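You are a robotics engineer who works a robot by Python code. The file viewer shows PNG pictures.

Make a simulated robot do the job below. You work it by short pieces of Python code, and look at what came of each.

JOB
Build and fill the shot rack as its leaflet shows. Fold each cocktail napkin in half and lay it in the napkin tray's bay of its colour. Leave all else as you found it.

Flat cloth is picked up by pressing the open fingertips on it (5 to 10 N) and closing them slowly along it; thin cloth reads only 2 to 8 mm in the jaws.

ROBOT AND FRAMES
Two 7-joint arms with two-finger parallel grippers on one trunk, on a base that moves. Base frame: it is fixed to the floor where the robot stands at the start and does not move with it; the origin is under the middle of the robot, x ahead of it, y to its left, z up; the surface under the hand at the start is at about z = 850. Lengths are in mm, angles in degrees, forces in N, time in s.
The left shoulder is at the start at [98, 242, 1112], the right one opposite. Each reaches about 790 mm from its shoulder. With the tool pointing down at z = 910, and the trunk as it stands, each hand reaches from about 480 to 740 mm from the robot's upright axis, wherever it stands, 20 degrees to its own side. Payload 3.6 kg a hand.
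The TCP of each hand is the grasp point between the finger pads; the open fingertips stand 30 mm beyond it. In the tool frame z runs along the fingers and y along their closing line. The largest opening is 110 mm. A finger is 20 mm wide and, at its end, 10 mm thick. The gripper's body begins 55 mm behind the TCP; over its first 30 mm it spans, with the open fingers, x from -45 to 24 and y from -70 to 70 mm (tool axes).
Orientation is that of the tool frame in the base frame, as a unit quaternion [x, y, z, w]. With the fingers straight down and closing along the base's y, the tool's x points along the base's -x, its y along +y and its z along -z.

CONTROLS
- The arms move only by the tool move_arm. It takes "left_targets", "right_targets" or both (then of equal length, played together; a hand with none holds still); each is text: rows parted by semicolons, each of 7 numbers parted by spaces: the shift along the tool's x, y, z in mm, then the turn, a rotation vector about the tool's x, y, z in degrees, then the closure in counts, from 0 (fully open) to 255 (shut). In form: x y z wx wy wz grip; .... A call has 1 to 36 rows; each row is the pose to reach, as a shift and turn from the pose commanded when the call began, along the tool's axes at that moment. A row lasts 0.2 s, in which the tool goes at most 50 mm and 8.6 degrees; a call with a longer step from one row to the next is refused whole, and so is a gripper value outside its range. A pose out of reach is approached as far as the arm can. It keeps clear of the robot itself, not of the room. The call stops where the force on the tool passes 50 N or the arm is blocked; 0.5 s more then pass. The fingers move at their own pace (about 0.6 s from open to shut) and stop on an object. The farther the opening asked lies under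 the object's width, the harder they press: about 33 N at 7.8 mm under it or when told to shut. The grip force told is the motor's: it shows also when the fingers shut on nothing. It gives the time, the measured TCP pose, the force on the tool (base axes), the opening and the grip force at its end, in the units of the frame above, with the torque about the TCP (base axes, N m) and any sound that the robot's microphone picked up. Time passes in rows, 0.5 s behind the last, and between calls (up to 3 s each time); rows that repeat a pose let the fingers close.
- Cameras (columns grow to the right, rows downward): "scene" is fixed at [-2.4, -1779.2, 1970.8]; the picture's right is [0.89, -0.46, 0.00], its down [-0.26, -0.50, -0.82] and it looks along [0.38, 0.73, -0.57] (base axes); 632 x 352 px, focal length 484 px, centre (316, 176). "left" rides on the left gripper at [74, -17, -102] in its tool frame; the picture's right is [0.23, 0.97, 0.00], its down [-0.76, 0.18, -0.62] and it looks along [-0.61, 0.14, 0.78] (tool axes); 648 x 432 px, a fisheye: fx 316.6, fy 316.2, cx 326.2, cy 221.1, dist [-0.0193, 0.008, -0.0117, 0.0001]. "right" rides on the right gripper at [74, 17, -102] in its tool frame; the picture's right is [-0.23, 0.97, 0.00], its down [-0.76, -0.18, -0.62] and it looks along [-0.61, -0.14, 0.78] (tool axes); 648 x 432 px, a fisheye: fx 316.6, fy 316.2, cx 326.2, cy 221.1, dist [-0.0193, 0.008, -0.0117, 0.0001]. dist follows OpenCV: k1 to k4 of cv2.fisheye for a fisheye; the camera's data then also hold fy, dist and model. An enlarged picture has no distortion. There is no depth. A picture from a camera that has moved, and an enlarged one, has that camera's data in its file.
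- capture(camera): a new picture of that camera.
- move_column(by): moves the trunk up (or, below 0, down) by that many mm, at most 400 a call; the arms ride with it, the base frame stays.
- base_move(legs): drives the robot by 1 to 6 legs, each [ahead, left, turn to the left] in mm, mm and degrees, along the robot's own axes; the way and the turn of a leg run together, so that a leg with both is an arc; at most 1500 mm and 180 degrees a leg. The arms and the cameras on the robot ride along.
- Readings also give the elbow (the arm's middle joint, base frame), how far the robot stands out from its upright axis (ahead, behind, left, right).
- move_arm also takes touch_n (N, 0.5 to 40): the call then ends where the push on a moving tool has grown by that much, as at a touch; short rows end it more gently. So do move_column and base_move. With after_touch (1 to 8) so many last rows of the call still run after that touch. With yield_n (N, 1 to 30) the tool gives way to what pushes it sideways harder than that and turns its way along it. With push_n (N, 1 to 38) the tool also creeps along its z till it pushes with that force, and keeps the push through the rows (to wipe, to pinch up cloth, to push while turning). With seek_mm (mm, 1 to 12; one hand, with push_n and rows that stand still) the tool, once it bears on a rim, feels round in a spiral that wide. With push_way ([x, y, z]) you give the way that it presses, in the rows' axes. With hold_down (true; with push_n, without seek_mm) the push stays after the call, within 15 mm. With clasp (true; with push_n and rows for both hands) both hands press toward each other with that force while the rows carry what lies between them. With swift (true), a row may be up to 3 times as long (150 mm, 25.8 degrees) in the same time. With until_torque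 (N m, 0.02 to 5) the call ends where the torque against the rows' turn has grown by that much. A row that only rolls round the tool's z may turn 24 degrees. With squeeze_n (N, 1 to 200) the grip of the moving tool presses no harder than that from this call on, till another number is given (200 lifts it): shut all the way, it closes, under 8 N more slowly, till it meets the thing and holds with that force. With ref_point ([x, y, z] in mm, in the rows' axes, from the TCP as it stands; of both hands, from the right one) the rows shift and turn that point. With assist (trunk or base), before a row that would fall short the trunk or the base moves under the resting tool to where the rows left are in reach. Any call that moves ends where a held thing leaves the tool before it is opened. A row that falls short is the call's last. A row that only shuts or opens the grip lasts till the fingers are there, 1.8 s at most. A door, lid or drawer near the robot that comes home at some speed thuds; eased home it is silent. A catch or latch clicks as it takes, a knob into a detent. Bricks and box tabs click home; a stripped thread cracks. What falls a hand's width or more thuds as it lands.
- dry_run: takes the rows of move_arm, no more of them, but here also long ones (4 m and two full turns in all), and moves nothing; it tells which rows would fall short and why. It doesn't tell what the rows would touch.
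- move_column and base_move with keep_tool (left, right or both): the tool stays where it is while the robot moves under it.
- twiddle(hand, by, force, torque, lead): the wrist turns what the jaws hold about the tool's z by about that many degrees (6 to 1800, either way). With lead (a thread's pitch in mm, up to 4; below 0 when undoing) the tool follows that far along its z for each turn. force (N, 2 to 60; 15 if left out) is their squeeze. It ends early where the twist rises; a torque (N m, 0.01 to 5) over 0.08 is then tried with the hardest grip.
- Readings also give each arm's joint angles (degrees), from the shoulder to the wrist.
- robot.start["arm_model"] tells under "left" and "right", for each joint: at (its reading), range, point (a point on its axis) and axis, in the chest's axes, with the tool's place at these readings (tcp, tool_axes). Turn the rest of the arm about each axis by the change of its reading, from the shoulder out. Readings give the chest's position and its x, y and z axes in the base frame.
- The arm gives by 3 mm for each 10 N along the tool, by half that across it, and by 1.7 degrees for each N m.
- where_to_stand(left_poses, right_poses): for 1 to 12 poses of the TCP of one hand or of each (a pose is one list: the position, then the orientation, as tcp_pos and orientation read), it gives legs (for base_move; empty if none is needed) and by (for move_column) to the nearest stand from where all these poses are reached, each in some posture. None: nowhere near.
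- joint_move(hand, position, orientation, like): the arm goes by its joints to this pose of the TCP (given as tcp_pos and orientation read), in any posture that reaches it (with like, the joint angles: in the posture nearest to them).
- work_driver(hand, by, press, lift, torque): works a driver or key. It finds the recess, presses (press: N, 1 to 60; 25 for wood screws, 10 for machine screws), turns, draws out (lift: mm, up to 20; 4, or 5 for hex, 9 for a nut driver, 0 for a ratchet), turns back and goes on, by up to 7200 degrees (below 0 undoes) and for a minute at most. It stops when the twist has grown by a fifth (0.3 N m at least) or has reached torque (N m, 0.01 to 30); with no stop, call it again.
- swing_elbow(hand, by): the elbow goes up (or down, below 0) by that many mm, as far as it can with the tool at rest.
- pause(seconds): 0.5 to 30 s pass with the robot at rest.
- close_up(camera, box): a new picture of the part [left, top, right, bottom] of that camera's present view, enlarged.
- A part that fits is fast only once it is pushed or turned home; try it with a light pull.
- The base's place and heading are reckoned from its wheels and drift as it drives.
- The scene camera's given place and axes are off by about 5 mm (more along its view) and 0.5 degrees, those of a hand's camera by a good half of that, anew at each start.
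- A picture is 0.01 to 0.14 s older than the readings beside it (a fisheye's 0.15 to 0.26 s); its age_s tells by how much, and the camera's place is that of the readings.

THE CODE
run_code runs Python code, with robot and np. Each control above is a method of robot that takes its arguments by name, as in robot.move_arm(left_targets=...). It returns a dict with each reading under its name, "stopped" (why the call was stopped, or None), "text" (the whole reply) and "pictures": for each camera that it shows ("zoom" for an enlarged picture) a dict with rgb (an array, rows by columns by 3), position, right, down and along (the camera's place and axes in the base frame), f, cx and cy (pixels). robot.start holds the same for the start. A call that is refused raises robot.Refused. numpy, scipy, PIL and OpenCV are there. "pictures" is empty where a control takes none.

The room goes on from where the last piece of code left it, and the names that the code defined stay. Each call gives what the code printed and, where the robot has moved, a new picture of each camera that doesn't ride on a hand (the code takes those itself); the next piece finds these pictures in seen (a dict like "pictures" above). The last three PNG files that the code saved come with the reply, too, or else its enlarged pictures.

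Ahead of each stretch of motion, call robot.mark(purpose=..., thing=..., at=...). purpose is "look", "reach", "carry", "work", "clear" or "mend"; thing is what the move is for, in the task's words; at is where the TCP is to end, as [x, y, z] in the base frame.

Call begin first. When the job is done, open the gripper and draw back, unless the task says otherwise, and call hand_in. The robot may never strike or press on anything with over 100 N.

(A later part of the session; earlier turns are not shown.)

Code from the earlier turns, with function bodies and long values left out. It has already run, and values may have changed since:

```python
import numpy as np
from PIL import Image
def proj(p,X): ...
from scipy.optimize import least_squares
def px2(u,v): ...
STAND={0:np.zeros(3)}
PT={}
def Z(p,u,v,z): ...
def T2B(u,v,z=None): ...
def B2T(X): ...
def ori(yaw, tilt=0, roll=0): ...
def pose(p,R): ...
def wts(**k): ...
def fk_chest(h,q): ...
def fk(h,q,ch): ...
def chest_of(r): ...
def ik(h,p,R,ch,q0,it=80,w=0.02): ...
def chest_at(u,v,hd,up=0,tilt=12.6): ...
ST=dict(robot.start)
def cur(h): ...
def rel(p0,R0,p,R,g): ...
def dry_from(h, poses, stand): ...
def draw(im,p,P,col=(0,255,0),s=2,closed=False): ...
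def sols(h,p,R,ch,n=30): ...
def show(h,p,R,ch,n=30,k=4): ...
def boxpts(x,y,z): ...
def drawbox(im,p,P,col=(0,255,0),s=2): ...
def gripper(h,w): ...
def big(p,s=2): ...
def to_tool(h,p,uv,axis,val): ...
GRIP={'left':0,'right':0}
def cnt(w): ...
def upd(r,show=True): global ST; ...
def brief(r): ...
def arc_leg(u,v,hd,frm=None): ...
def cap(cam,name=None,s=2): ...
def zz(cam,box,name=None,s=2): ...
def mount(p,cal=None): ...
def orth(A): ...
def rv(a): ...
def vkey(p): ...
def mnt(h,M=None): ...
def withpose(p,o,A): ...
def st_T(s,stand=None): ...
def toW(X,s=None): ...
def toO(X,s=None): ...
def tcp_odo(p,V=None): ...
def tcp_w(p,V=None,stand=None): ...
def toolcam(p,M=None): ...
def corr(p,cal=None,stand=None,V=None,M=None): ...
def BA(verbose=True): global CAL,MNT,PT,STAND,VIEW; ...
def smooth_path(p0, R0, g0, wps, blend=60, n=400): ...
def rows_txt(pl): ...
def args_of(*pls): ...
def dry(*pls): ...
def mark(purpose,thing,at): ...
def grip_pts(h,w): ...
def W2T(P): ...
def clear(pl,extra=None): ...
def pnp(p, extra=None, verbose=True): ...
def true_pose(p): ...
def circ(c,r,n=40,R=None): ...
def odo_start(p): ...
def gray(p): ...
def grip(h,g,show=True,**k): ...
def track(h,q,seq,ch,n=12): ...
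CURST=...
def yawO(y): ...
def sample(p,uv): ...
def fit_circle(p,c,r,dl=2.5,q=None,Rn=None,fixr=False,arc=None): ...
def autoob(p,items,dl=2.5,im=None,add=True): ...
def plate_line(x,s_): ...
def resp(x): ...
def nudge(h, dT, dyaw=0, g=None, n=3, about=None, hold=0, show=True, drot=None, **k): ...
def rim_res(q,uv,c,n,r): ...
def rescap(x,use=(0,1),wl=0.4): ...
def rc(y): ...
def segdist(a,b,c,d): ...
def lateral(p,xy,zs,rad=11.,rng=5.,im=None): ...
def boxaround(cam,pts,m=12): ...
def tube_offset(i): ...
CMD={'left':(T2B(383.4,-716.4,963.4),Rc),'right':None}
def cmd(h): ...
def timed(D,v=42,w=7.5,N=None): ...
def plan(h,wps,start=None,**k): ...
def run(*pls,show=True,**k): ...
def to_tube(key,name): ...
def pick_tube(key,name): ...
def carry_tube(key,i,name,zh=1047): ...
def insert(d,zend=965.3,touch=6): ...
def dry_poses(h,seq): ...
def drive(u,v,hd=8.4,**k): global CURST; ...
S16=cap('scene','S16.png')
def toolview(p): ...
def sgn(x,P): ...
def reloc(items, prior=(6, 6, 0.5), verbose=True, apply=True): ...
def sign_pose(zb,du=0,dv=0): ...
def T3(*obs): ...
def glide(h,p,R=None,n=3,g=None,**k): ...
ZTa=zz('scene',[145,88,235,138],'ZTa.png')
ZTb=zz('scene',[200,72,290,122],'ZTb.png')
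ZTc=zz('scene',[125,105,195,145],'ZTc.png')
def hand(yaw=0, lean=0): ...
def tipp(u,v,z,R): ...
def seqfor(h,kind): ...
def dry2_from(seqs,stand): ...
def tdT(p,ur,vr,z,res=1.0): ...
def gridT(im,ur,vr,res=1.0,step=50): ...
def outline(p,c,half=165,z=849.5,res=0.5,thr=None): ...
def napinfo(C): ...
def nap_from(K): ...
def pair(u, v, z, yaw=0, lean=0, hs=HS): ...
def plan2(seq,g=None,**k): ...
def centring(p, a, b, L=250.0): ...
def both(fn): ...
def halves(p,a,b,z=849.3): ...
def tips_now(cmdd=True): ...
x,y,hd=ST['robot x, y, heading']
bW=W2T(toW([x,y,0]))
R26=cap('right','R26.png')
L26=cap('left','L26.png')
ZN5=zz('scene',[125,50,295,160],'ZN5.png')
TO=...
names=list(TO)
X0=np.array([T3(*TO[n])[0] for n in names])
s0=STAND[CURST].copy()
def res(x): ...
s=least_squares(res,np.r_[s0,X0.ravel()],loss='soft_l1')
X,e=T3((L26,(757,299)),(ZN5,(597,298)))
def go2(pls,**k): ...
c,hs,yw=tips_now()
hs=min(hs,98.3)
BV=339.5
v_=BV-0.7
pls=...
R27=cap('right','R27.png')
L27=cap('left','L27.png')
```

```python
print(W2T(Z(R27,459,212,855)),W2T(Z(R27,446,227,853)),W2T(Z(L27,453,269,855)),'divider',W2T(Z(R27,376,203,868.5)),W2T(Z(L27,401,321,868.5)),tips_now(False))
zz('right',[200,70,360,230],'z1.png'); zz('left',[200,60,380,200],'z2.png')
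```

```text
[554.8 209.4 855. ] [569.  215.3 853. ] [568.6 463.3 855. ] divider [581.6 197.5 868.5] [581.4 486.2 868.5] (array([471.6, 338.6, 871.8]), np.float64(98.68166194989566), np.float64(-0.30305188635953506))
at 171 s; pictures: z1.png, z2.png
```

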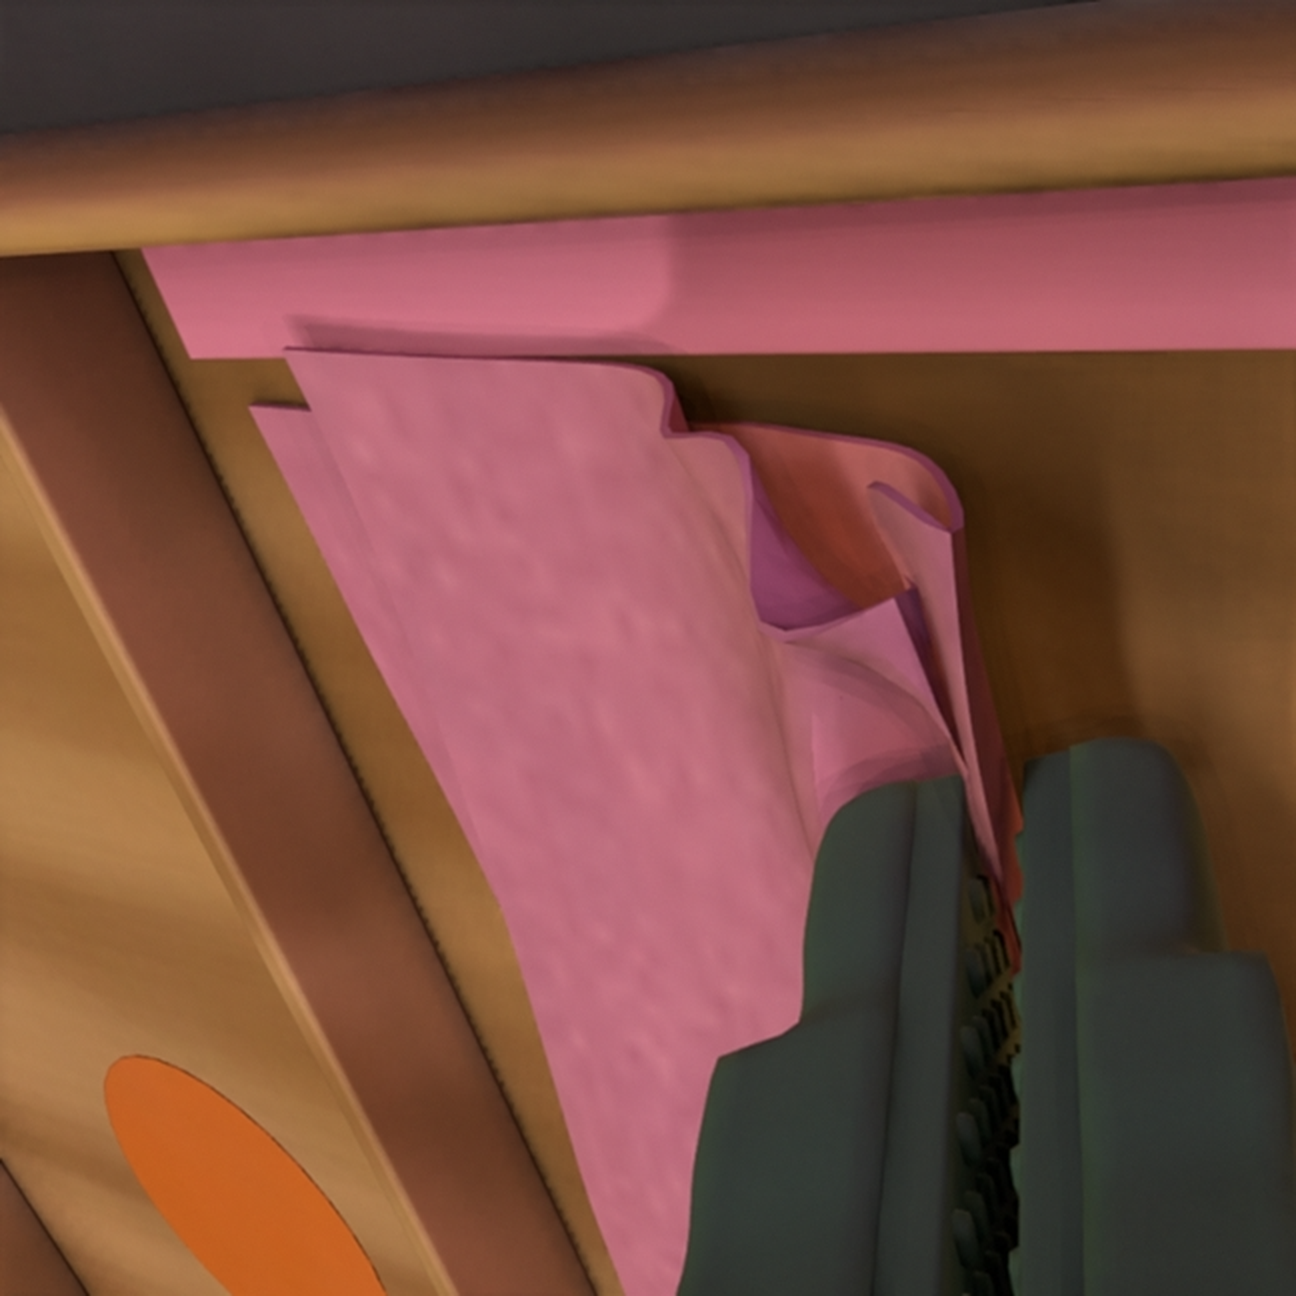

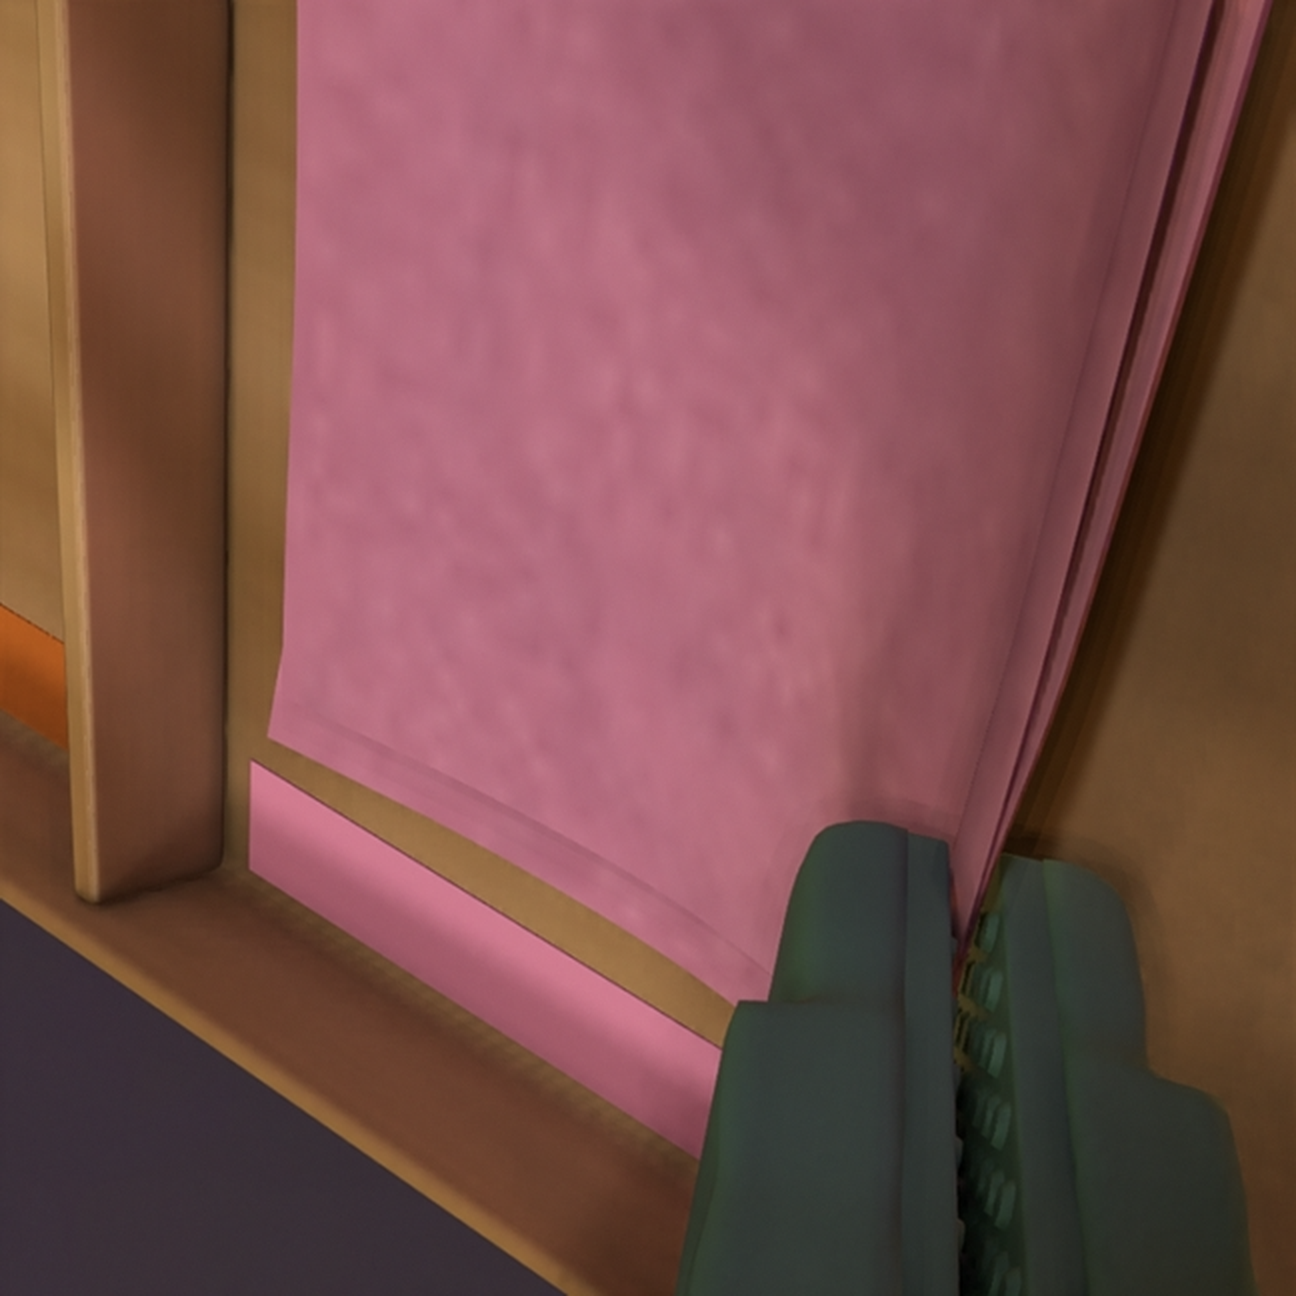

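```python
def withg(s,g): s=dict(s); s['g']=g; return s
def chain(*plss):
    return [dict(plss[0][i],rows=sum([p[i]['rows'] for p in plss],[])) for i in range(2)]
def plan2s(start,g0,seq,**k):
    old=dict(GRIP); oc=dict(CMD)
    for h in ('left','right'): GRIP[h]=g0; CMD[h]=start[h]
    try: return plan2(seq,**k)
    finally: GRIP.update(old); CMD.update(oc)
def hold(s,g,n=1): return [dict(rows=[(s[h][0],s[h][1],g)]*n) for h in ('left','right')]
W0=28; G0=cnt(W0)
uf=455; e=pair(uf,v_+1,866,0,36,hs)
A=plan2([e],v=12)
r=go2(chain(A,hold(e,cnt(17))))
mark('clear','let go of the pink napkin',pair(400,v_,945)['right'][0])
B=plan2([withg(pair(uf-16,v_,892,0,35,hs),cnt(26)),withg(pair(395,v_,950,0,8),G0)],v=30,blend=20)
r=go2(B)
R28=cap('right','R28.png'); L28=cap('left','L28.png'); ZN7=zz('scene',[165,90,245,138],'ZN7.png')
```

```text
dry (5 rows): every row is in reach
t 172.0 stopped None
 left T[443.2 442.4 890.1] yaw 90.0 tilt 0.2 roll -35.9 F[ 0.8  1.  -0.7] w 17.2 gf 0.1 q [ 111   26 -115   99 -144   72  -23]
 right T[443.  247.2 890.2] yaw 90.0 tilt -0.3 roll -36.0 F[ 0.6 -0.9  0. ] w 17.3 gf 0.0 q [ 85  24 -80  96  71 -99  12]
 left joints allow a turn about the tool's z of: [170.0, -210.0] | right joints allow a turn about the tool's z of: [210.0, -190.0]
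dry (7 rows): every row is in reach
t 174.2 stopped None
 left T[394.  440.9 978.1] yaw 90.4 tilt -0.1 roll -8.2 F[-0.8  1.2  0.4] w 28.3 gf 0.1 q [ 122   25 -108   90 -106   91  -55]
 right T[396.1 244.9 980. ] yaw 90.1 tilt -0.0 roll -7.9 F[0.8 0.6 0.3] w 28.4 gf 0.0 q [ 101   21  -78   87  122 -121   16]
 left joints allow a turn about the tool's z of: [110.0, -250.0] | right joints allow a turn about the tool's z of: [200.0, -210.0]
at 174 s; pictures: scene, R28.png, L28.png, ZN7.png
```

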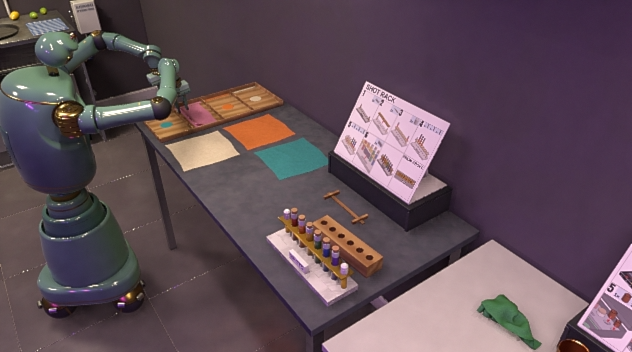

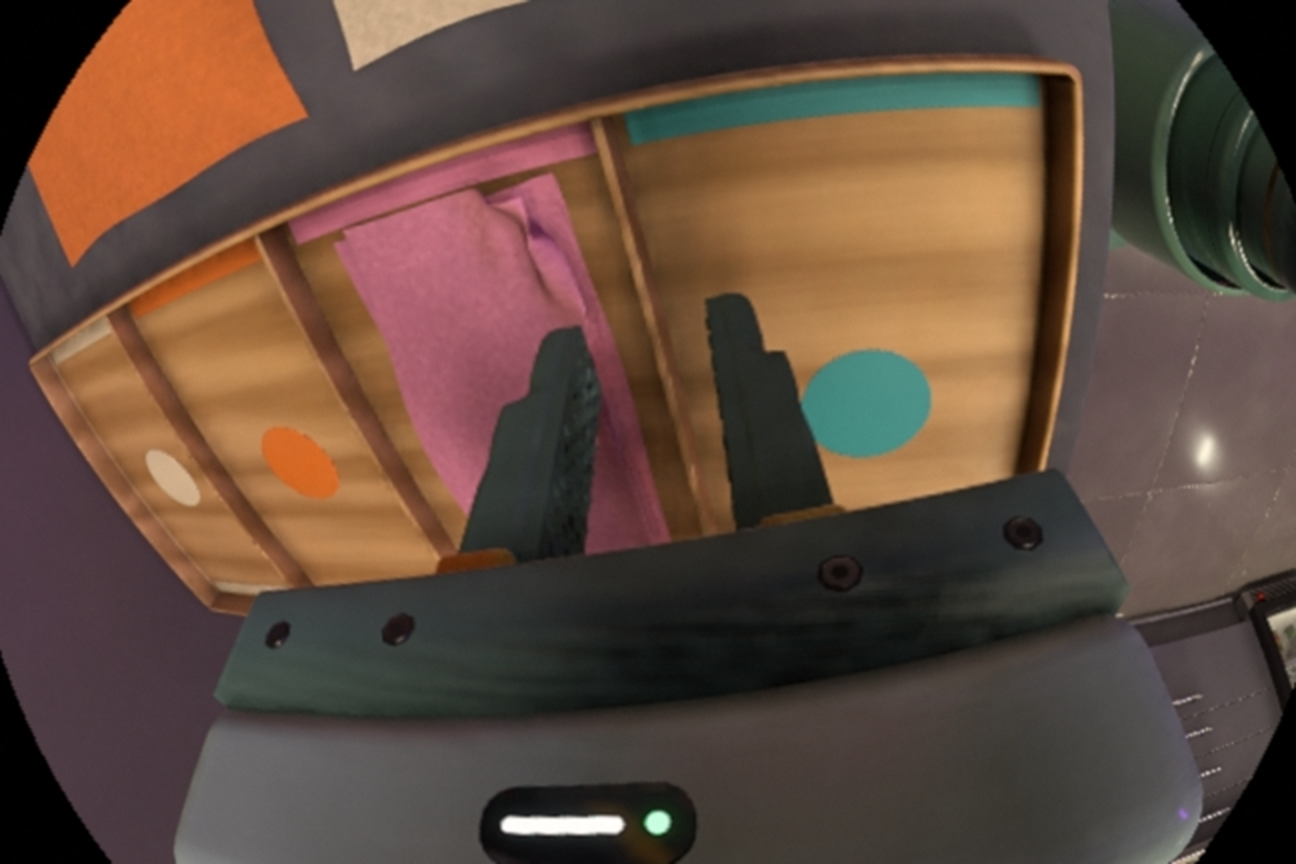

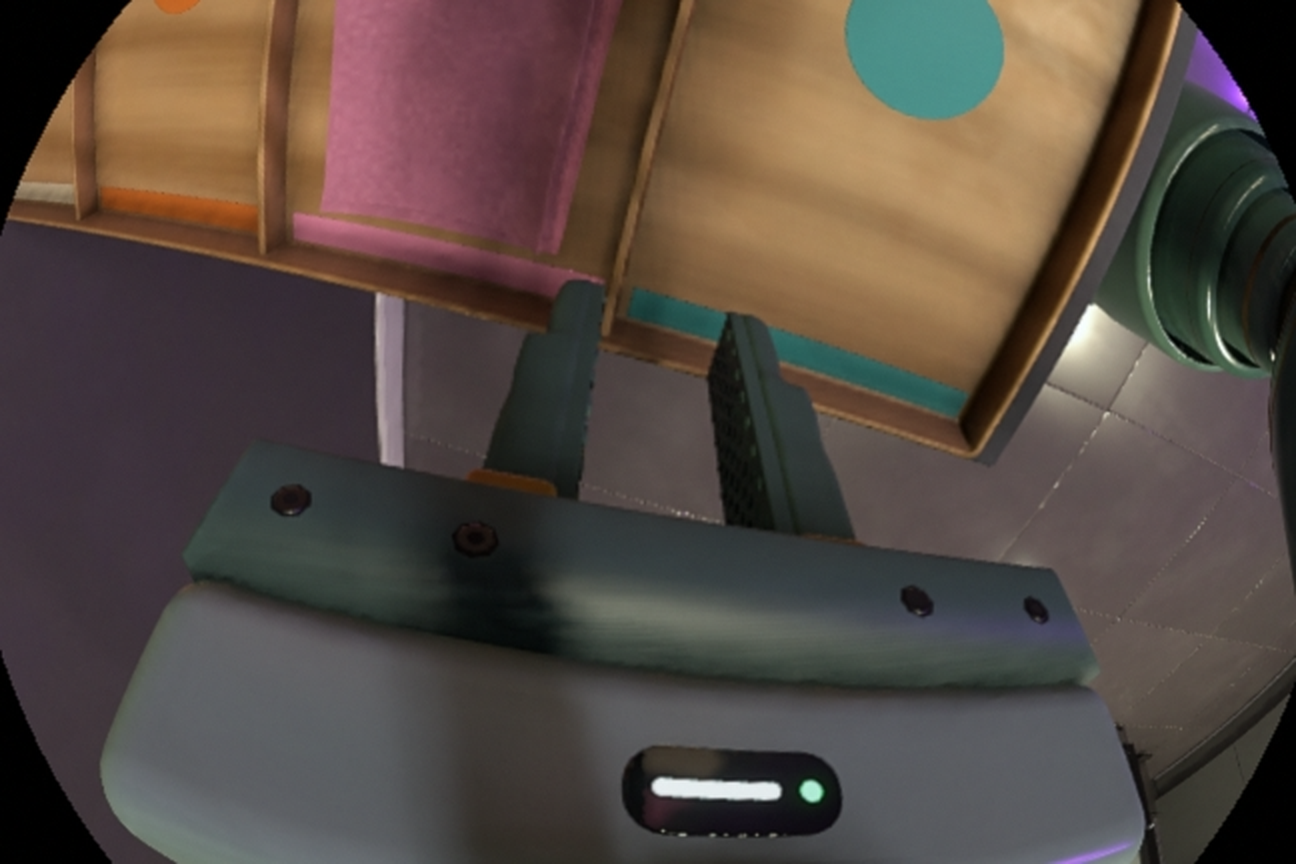

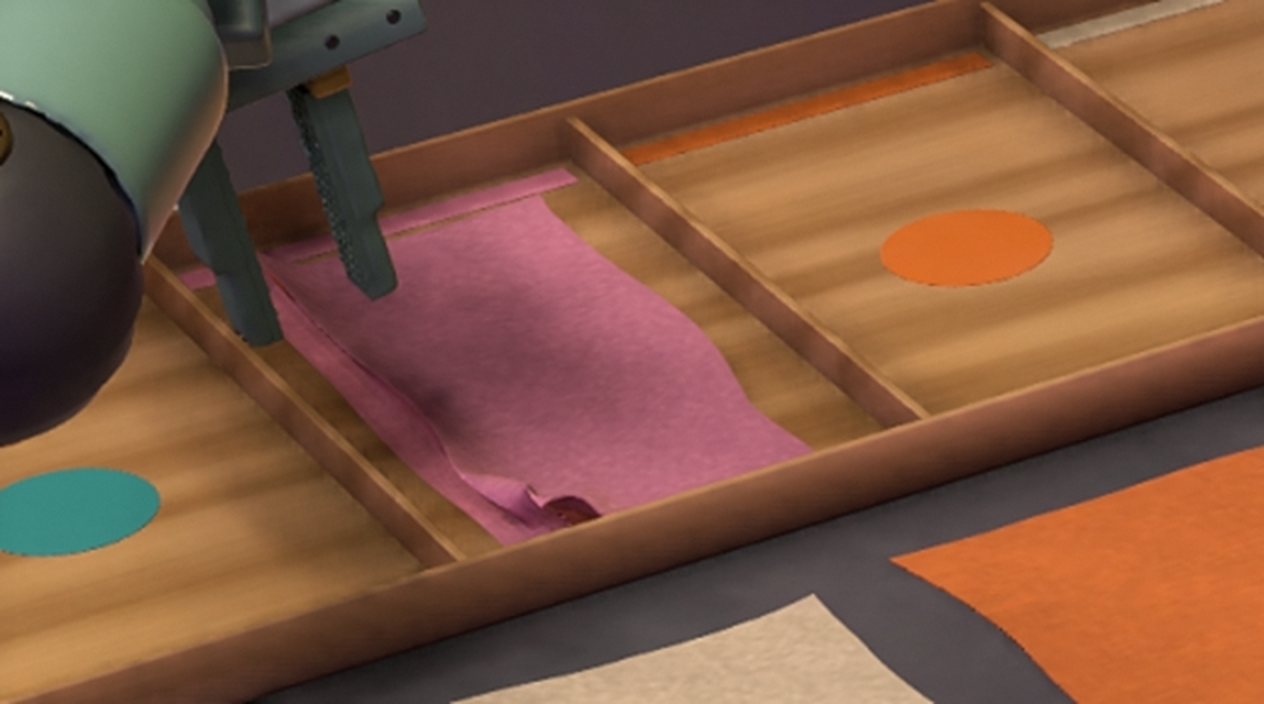

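```python
Za=zz('right',[160,60,330,200],'z1.png'); Zb=zz('left',[150,0,330,150],'z2.png')
a=tdT(R28,(400,600),(185,495),855,0.4); b_=tdT(L28,(400,600),(185,495),855,0.4)
Image.fromarray(np.vstack([gridT(a,(400,600),(185,495),0.4,25),gridT(b_,(400,600),(185,495),0.4,25)])).save('td.png')
```

```text
at 174 s; pictures: z1.png, z2.png, td.png
```

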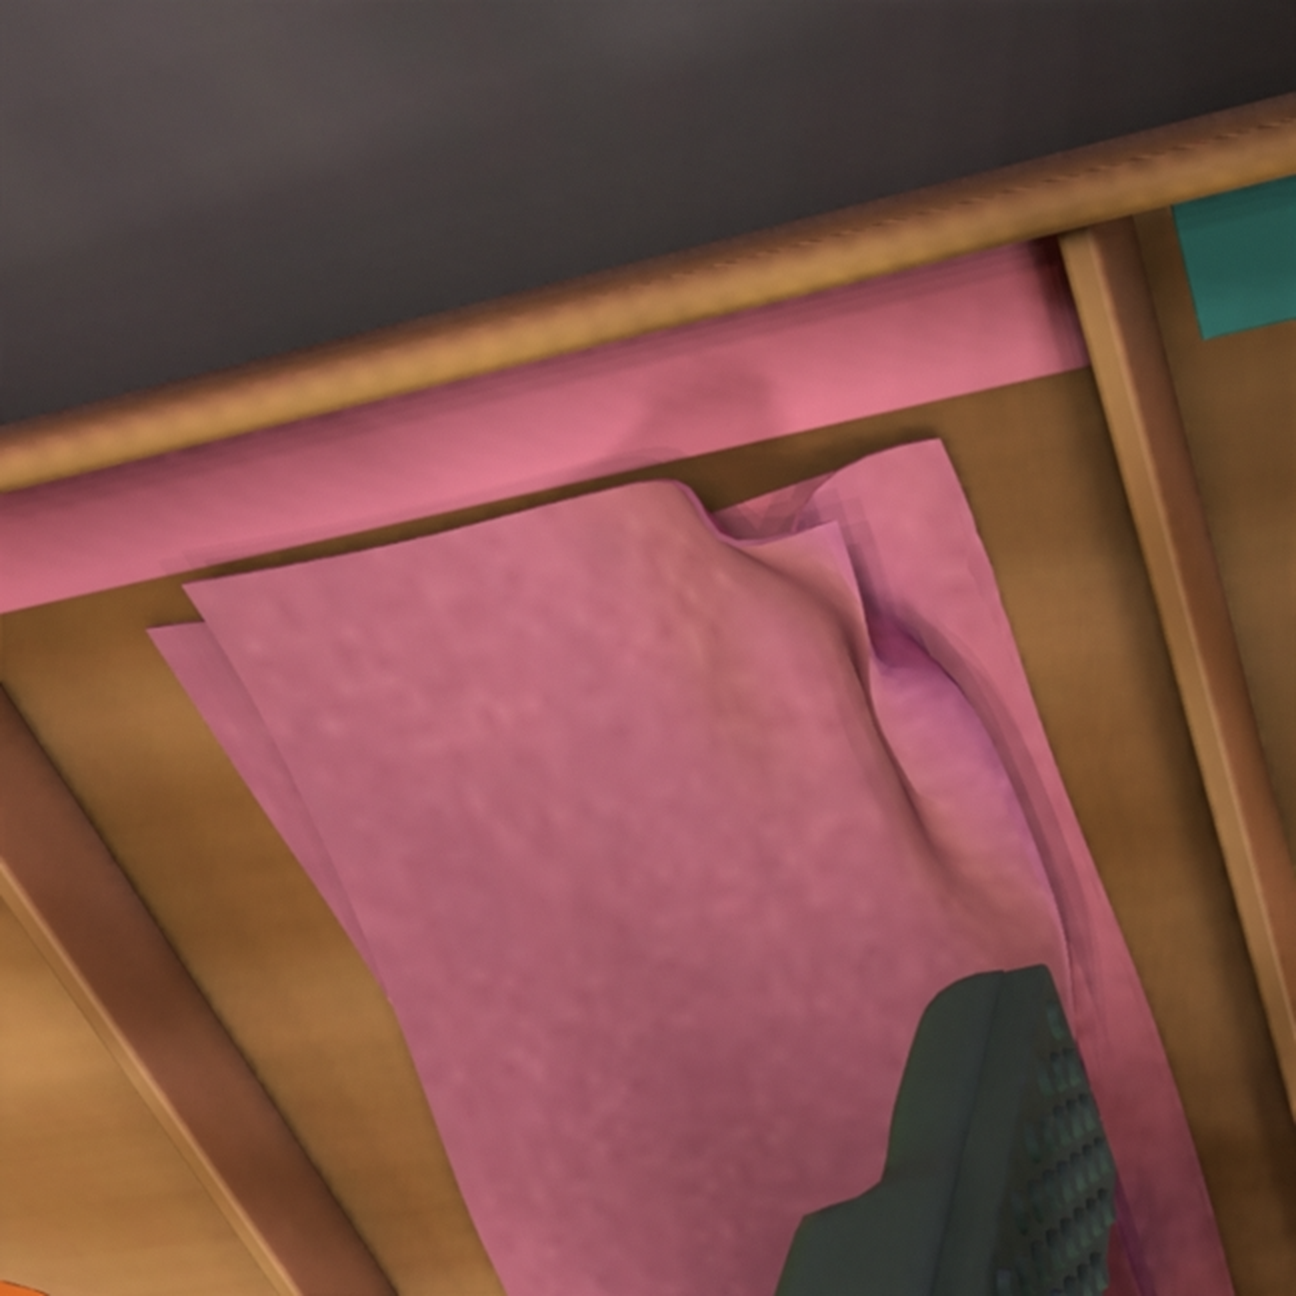

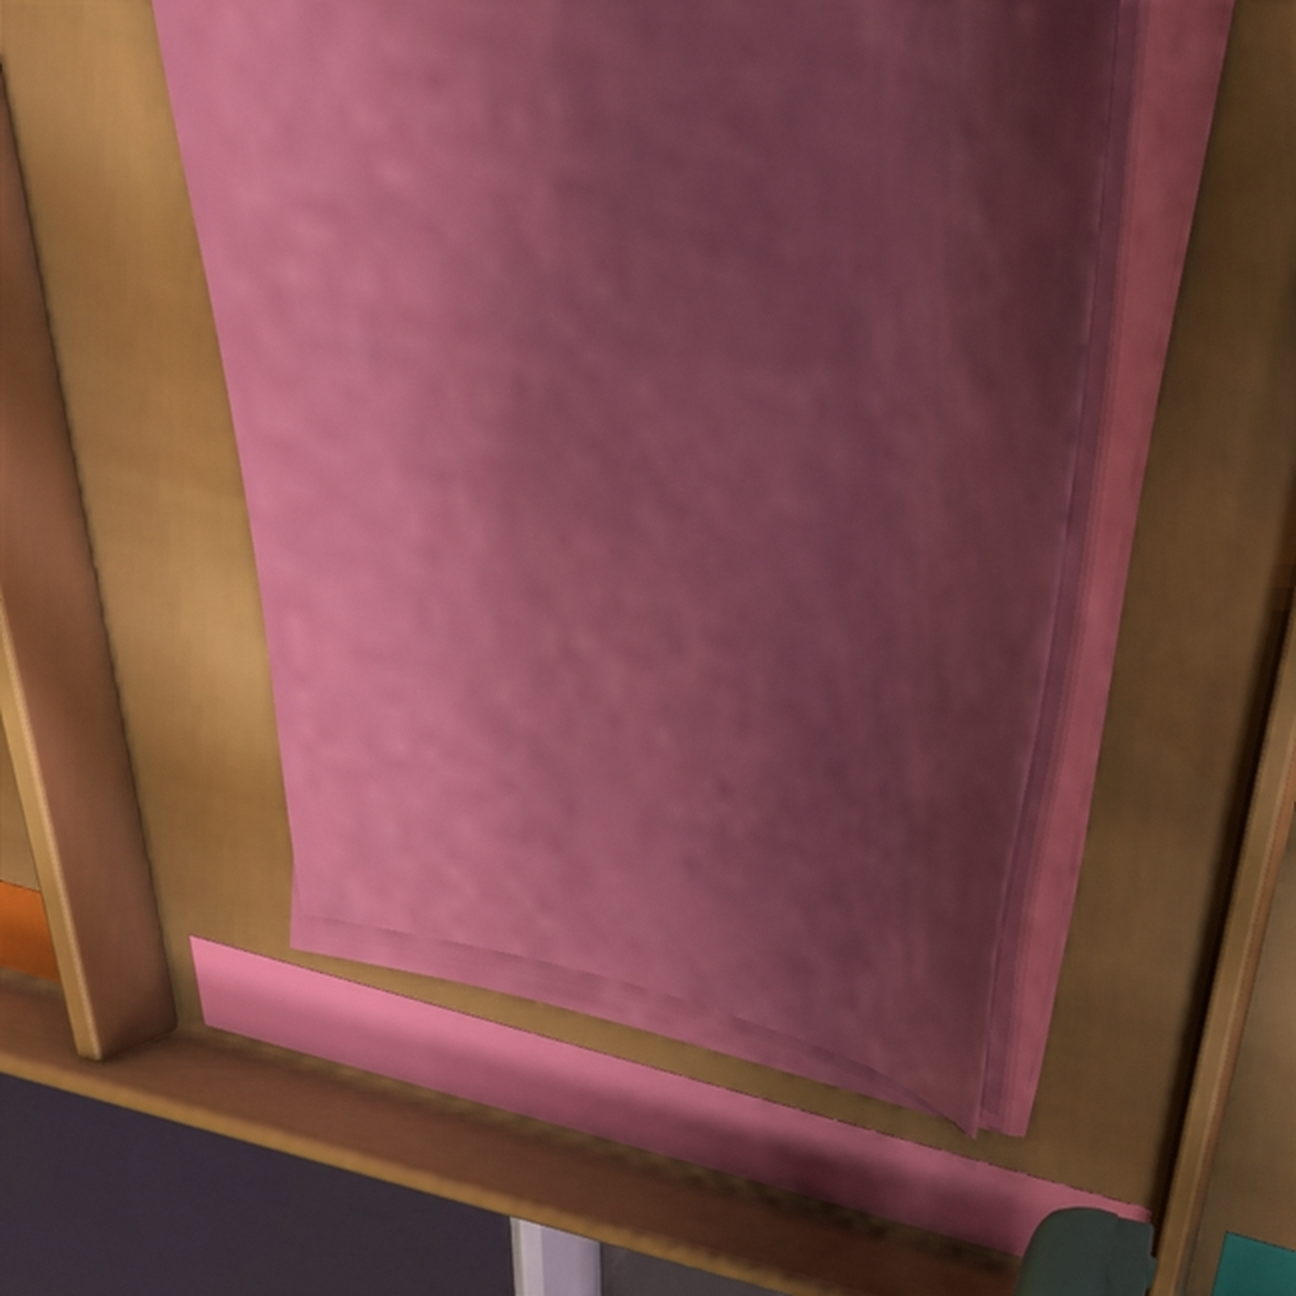

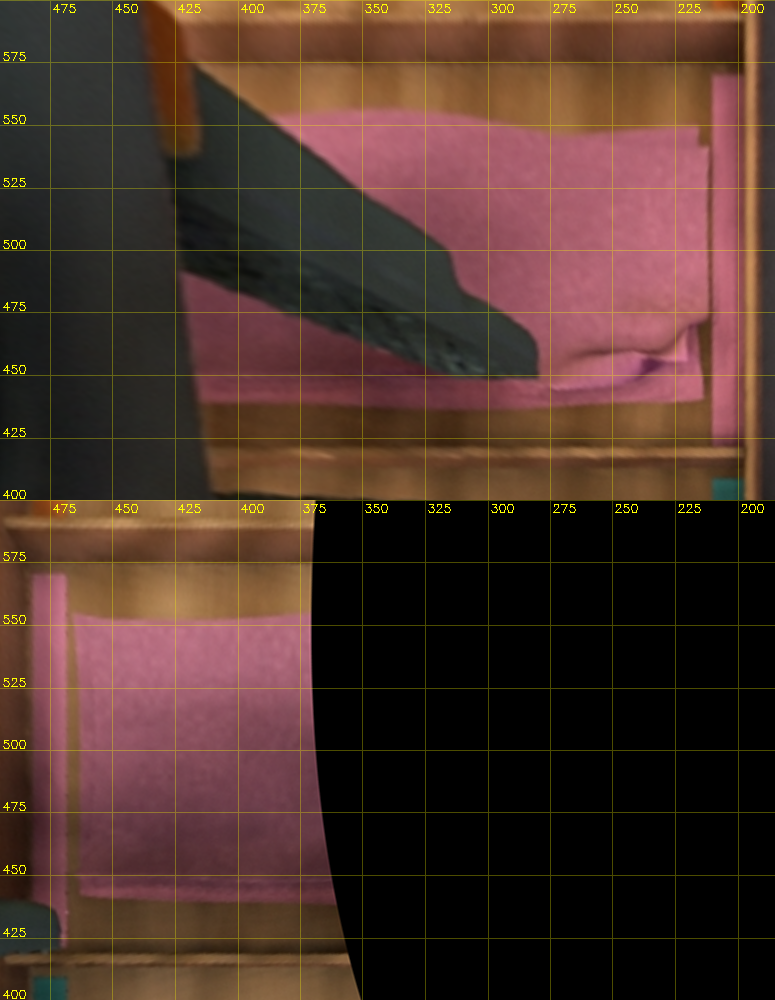

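```python
X,e=T3((Za,(836,520)),(ZN7,(528,486))); print('tuck',W2T(X),e)
ZN8=zz('scene',[155,110,340,205],'ZN8.png')
Cc,im1=outline(ZN8,(372,30),thr=30,z=848.5); Kc=napinfo(Cc)
Co,im2=outline(ZN8,(664,30),thr=30,z=848.5); Ko=napinfo(Co)
Image.fromarray(np.hstack([im1,im2])).save('naps.png')
print({k:W2T(PT[k]) for k in PT if k[:2] in('cr','or') or k[:4]=='teal'})
```

```text
tuck [444.9 214.7 879.6] [0.1, 0.1]
{'NL': array([258. , 164.5]), 'NR': array([243.5, -86. ]), 'FL': array([509.5, 150. ]), 'FR': array([ 494.5, -102.5])}
  v 144 near 259.0 far 509.5 mid 384.2 len 250.5
  v 130 near 260.5 far 509.0 mid 384.8 len 248.5
  v 82 near 260.0 far 508.5 mid 384.2 len 248.5
  v 32 near 256.0 far 510.5 mid 383.2 len 254.5
  v -18 near 254.0 far 504.5 mid 379.2 len 250.5
  v -66 near 246.5 far 497.0 mid 371.8 len 250.5
  v -80 near 244.0 far 496.5 mid 370.2 len 252.5
  at mid: v from -101.0 to 154.0, centre 26.5
{'NL': array([542., 156.]), 'NR': array([541., -93.]), 'FL': array([791.5, 153. ]), 'FR': array([790., -96.])}
  v 142 near 542.0 far 792.5 mid 667.2 len 250.5
  v 128 near 544.5 far 793.0 mid 668.8 len 248.5
  v 80 near 548.0 far 796.0 mid 672.0 len 248.0
  v 30 near 546.0 far 800.0 mid 673.0 len 254.0
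  v -20 near 547.5 far 795.5 mid 671.5 len 248.0
  v -68 near 543.0 far 791.5 mid 667.2 len 248.5
  v -82 near 541.0 far 792.0 mid 666.5 len 251.0
  at mid: v from -102.0 to 154.0, centre 26.0
{'crFL': array([508.5, 147.9, 848. ]), 'crFR': array([ 496.6, -101.4,  847.8]), 'crNL': array([257.2, 163.6, 848. ]), 'crNR': array([243.9, -84.9, 847.8]), 'orFL': array([792.8, 153.8, 848.7]), 'orNL': array([540.6, 155.1, 848.2]), 'orNR': array([540.9, -93.1, 847.8]), 'tealNL': array([ 549.6, -125.4,  847.8]), 'tealNR': array([ 532.6, -373.4,  848.4])}
at 174 s; pictures: ZN8.png, naps.png
```

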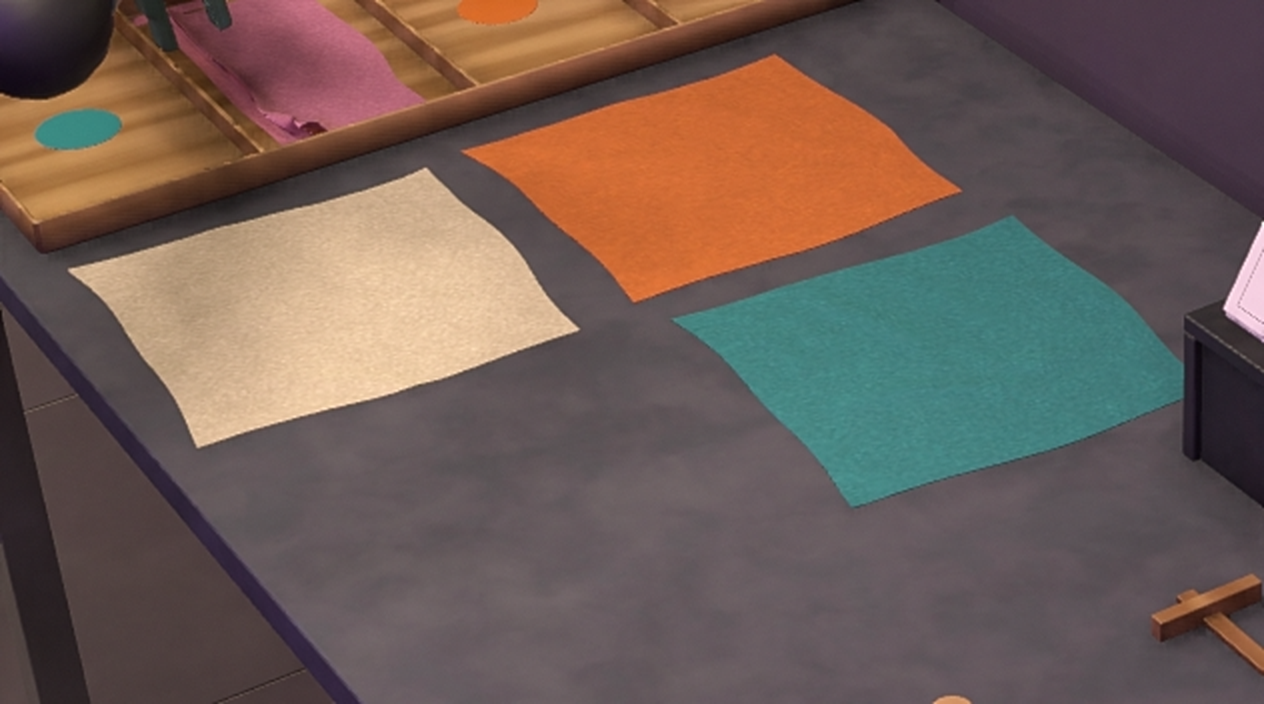

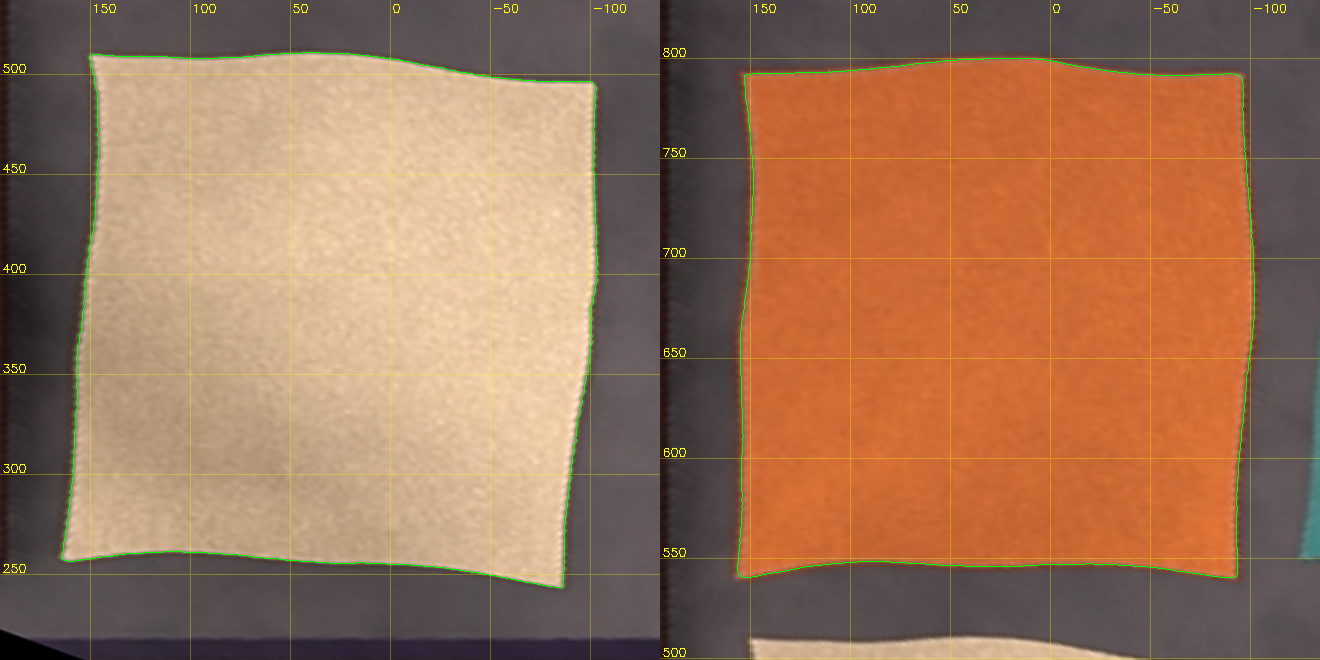

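```python
for a,b_ in (((720,535),(565,496)),((668,480),(598,515))):
    X,e=T3((Za,a),(ZN7,b_)); print(W2T(X),e)
def one(h,u,v,z,lean=0,yaw=0):
    R=hand(yaw-STAND[CURST][2],lean); return toO(T2B(u,v,z))-30*R.apply([0,0,1]),R
gp=cnt(10)
mark('mend','pat the tuck in the pink napkin flat',one('right',457,230,856)[0])
pl=plan('right',[one('right',466,230,915)+(gp,),one('right',466,230,882),one('right',459,230,866)],v=26,blend=18)
if dry(pl):
    r=run(pl)
    p0,R0=cmd('right'); e=one('right',456,230,852)[0]
    r=run(dict(h='right',p0=p0,R0=R0,rows=[(p0+(e-p0)*t,R0,gp) for t in (0.25,0.5,0.7,0.85,1)]),touch_n=4)
R29=zz('right',[220,70,400,230],'z1.png'); ZN9=zz('scene',[175,95,235,135],'ZN9.png')
```

```text
[458.8 215.4 872.7] [2.1, 2.1]
[466.6 210.6 865.1] [1.6, 1.6]
dry (8 rows): every row is in reach
t 176.2 stopped None
 left T[394.1 441.  978.1] yaw 90.4 tilt -0.1 roll -8.2 F[ 1.1  1.2 -0.9] w 28.3 gf 0.1 q [ 122   25 -108   90 -106   91  -55]
 right T[462.4 234.7 895.9] yaw 90.2 tilt -0.2 roll 0.0 F[ 0.  -0.3 -0.8] w 10.2 gf 0.0 q [  93   10  -75   55  114 -117   -8]
 right joints allow a turn about the tool's z of: [190.0, -170.0]
t 177.9 stopped stopped in row 5 (right hand): the force on the tool changed by as much as was asked; the commanded pose now lies on the row's line, as far along as the tool got
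 left T[393.9 440.9 978.1] yaw 90.4 tilt -0.1 roll -8.2 F[-0.6  0.2 -0.5] w 28.3 gf 0.1 q [ 122   25 -108   90 -106   91  -55]
 right T[461.4 234.2 887.7] yaw 90.2 tilt -0.2 roll 0.0 F[ 0.5 -0.6  1. ] w 10.1 gf 0.0 q [  92   10  -75   55  112 -116   -8]
 right joints allow a turn about the tool's z of: [190.0, -170.0] | stopped in row 5 (right hand): the force on the tool changed by as much as was asked; the commanded pose now lies on the row's line, as far along as the tool got
at 178 s; pictures: scene, z1.png, ZN9.png
```

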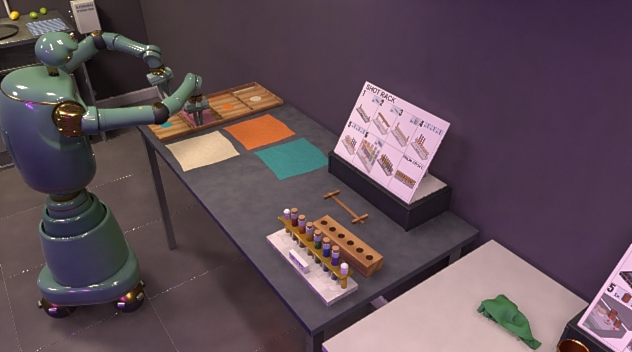

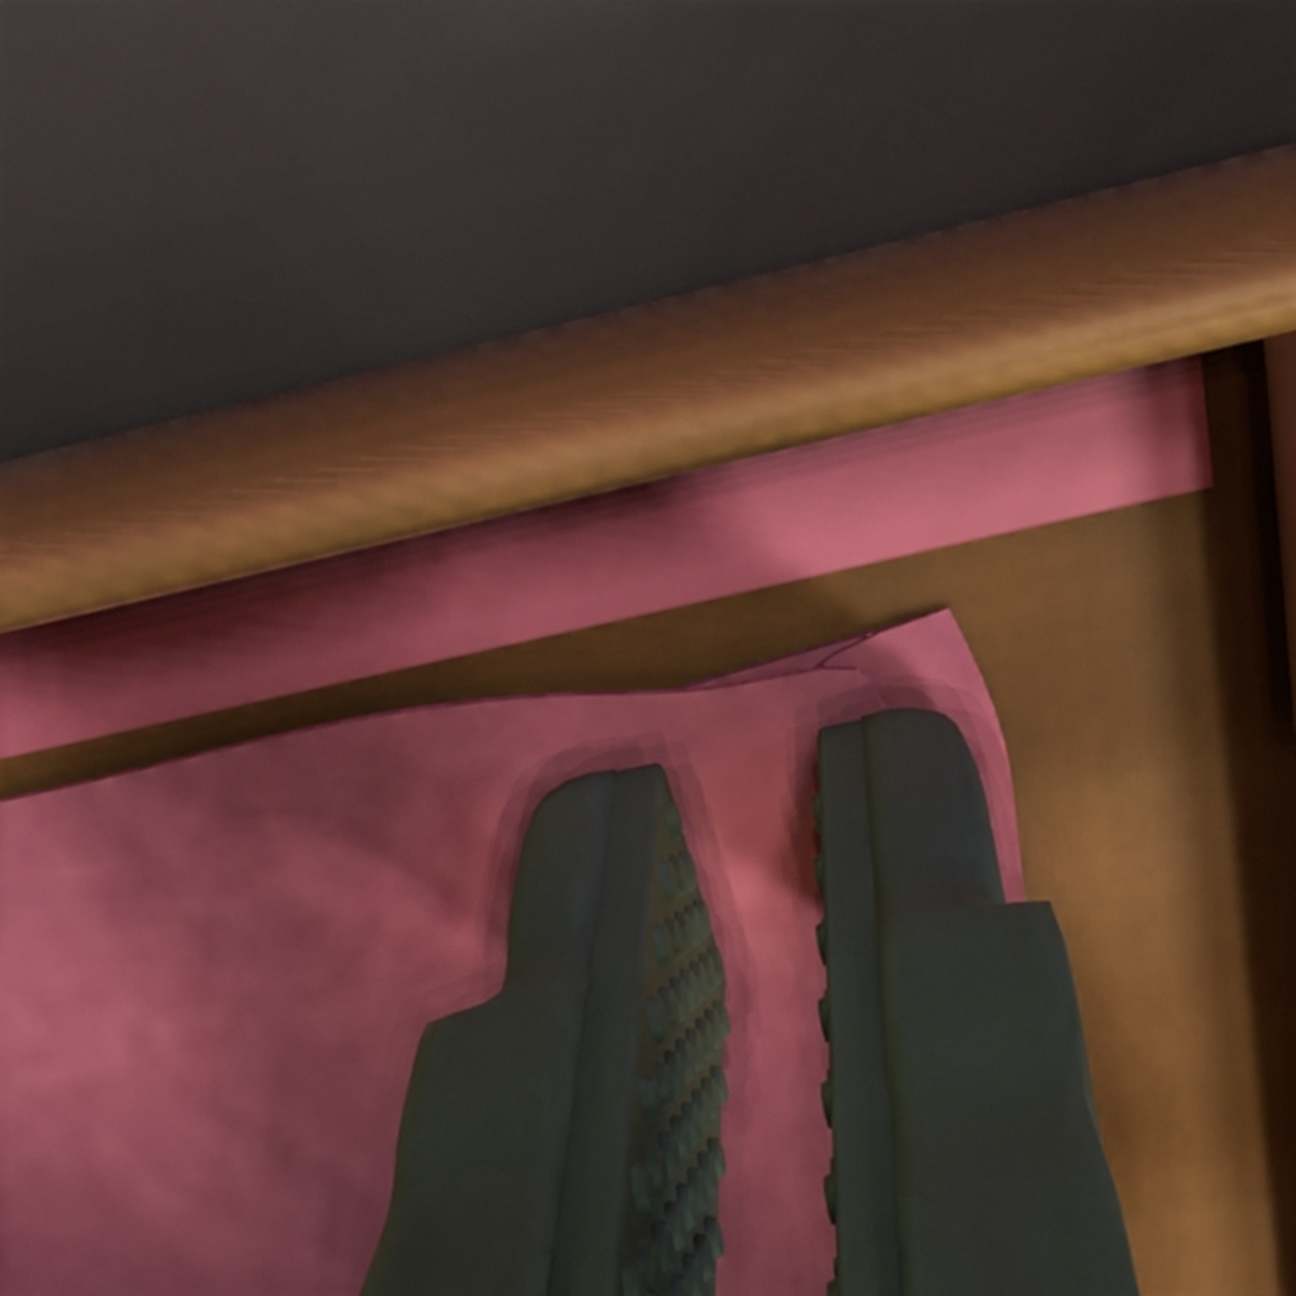

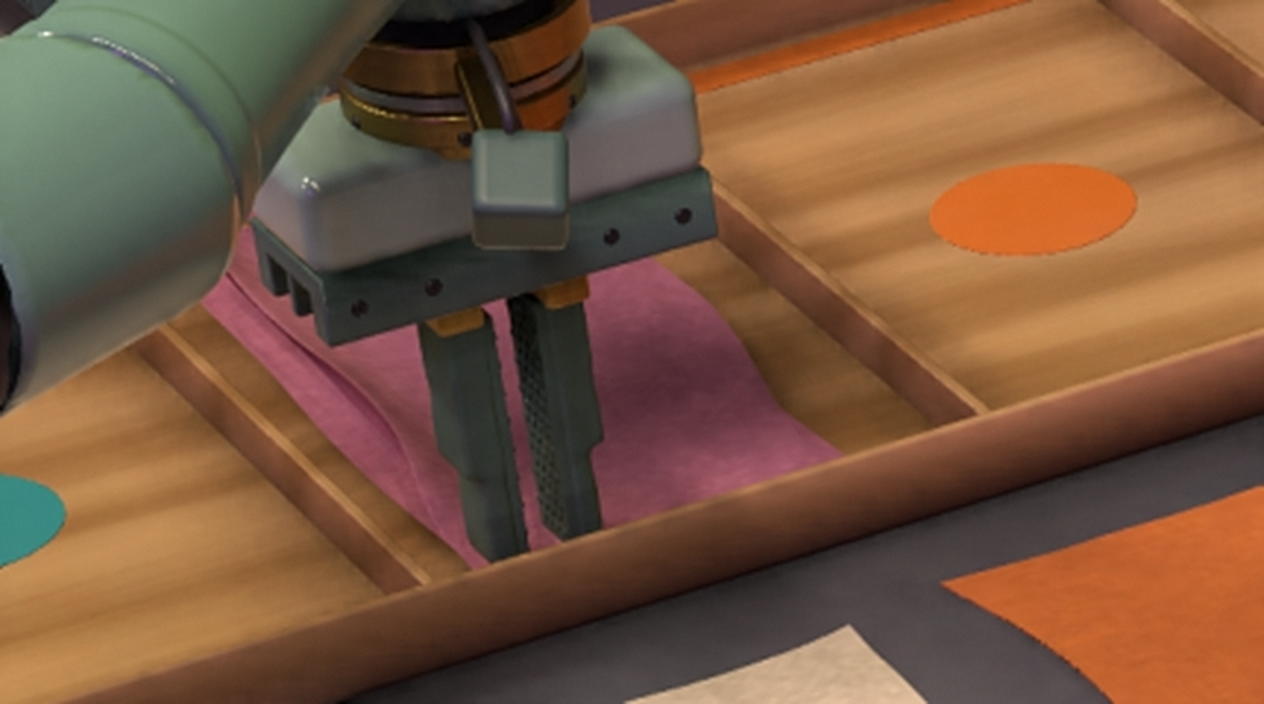

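```python
s_=pair(395,v_,950,0,8)
mark('clear','right hand off the pink napkin',s_['right'][0])
pl=plan('right',[one('right',455,230,895),s_['right']+(G0,)],v=32,blend=22)
if dry(pl): r=run(pl)
Za=zz('right',[160,60,330,200],'z1.png'); ZN7=zz('scene',[165,90,245,138],'ZN7.png')
```

```text
dry (6 rows): every row is in reach
t 179.7 stopped None
 left T[394.1 441.1 978. ] yaw 90.4 tilt -0.1 roll -8.2 F[-0.9  1.2  0.6] w 28.3 gf 0.1 q [ 122   25 -108   90 -106   91  -55]
 right T[397.2 244.3 977. ] yaw 90.2 tilt 0.3 roll -8.1 F[ 0.3 -0.3 -0.7] w 27.1 gf 0.0 q [ 100   22  -78   87  121 -121   16]
 right joints allow a turn about the tool's z of: [200.0, -210.0]
at 180 s; pictures: scene, z1.png, ZN7.png
```

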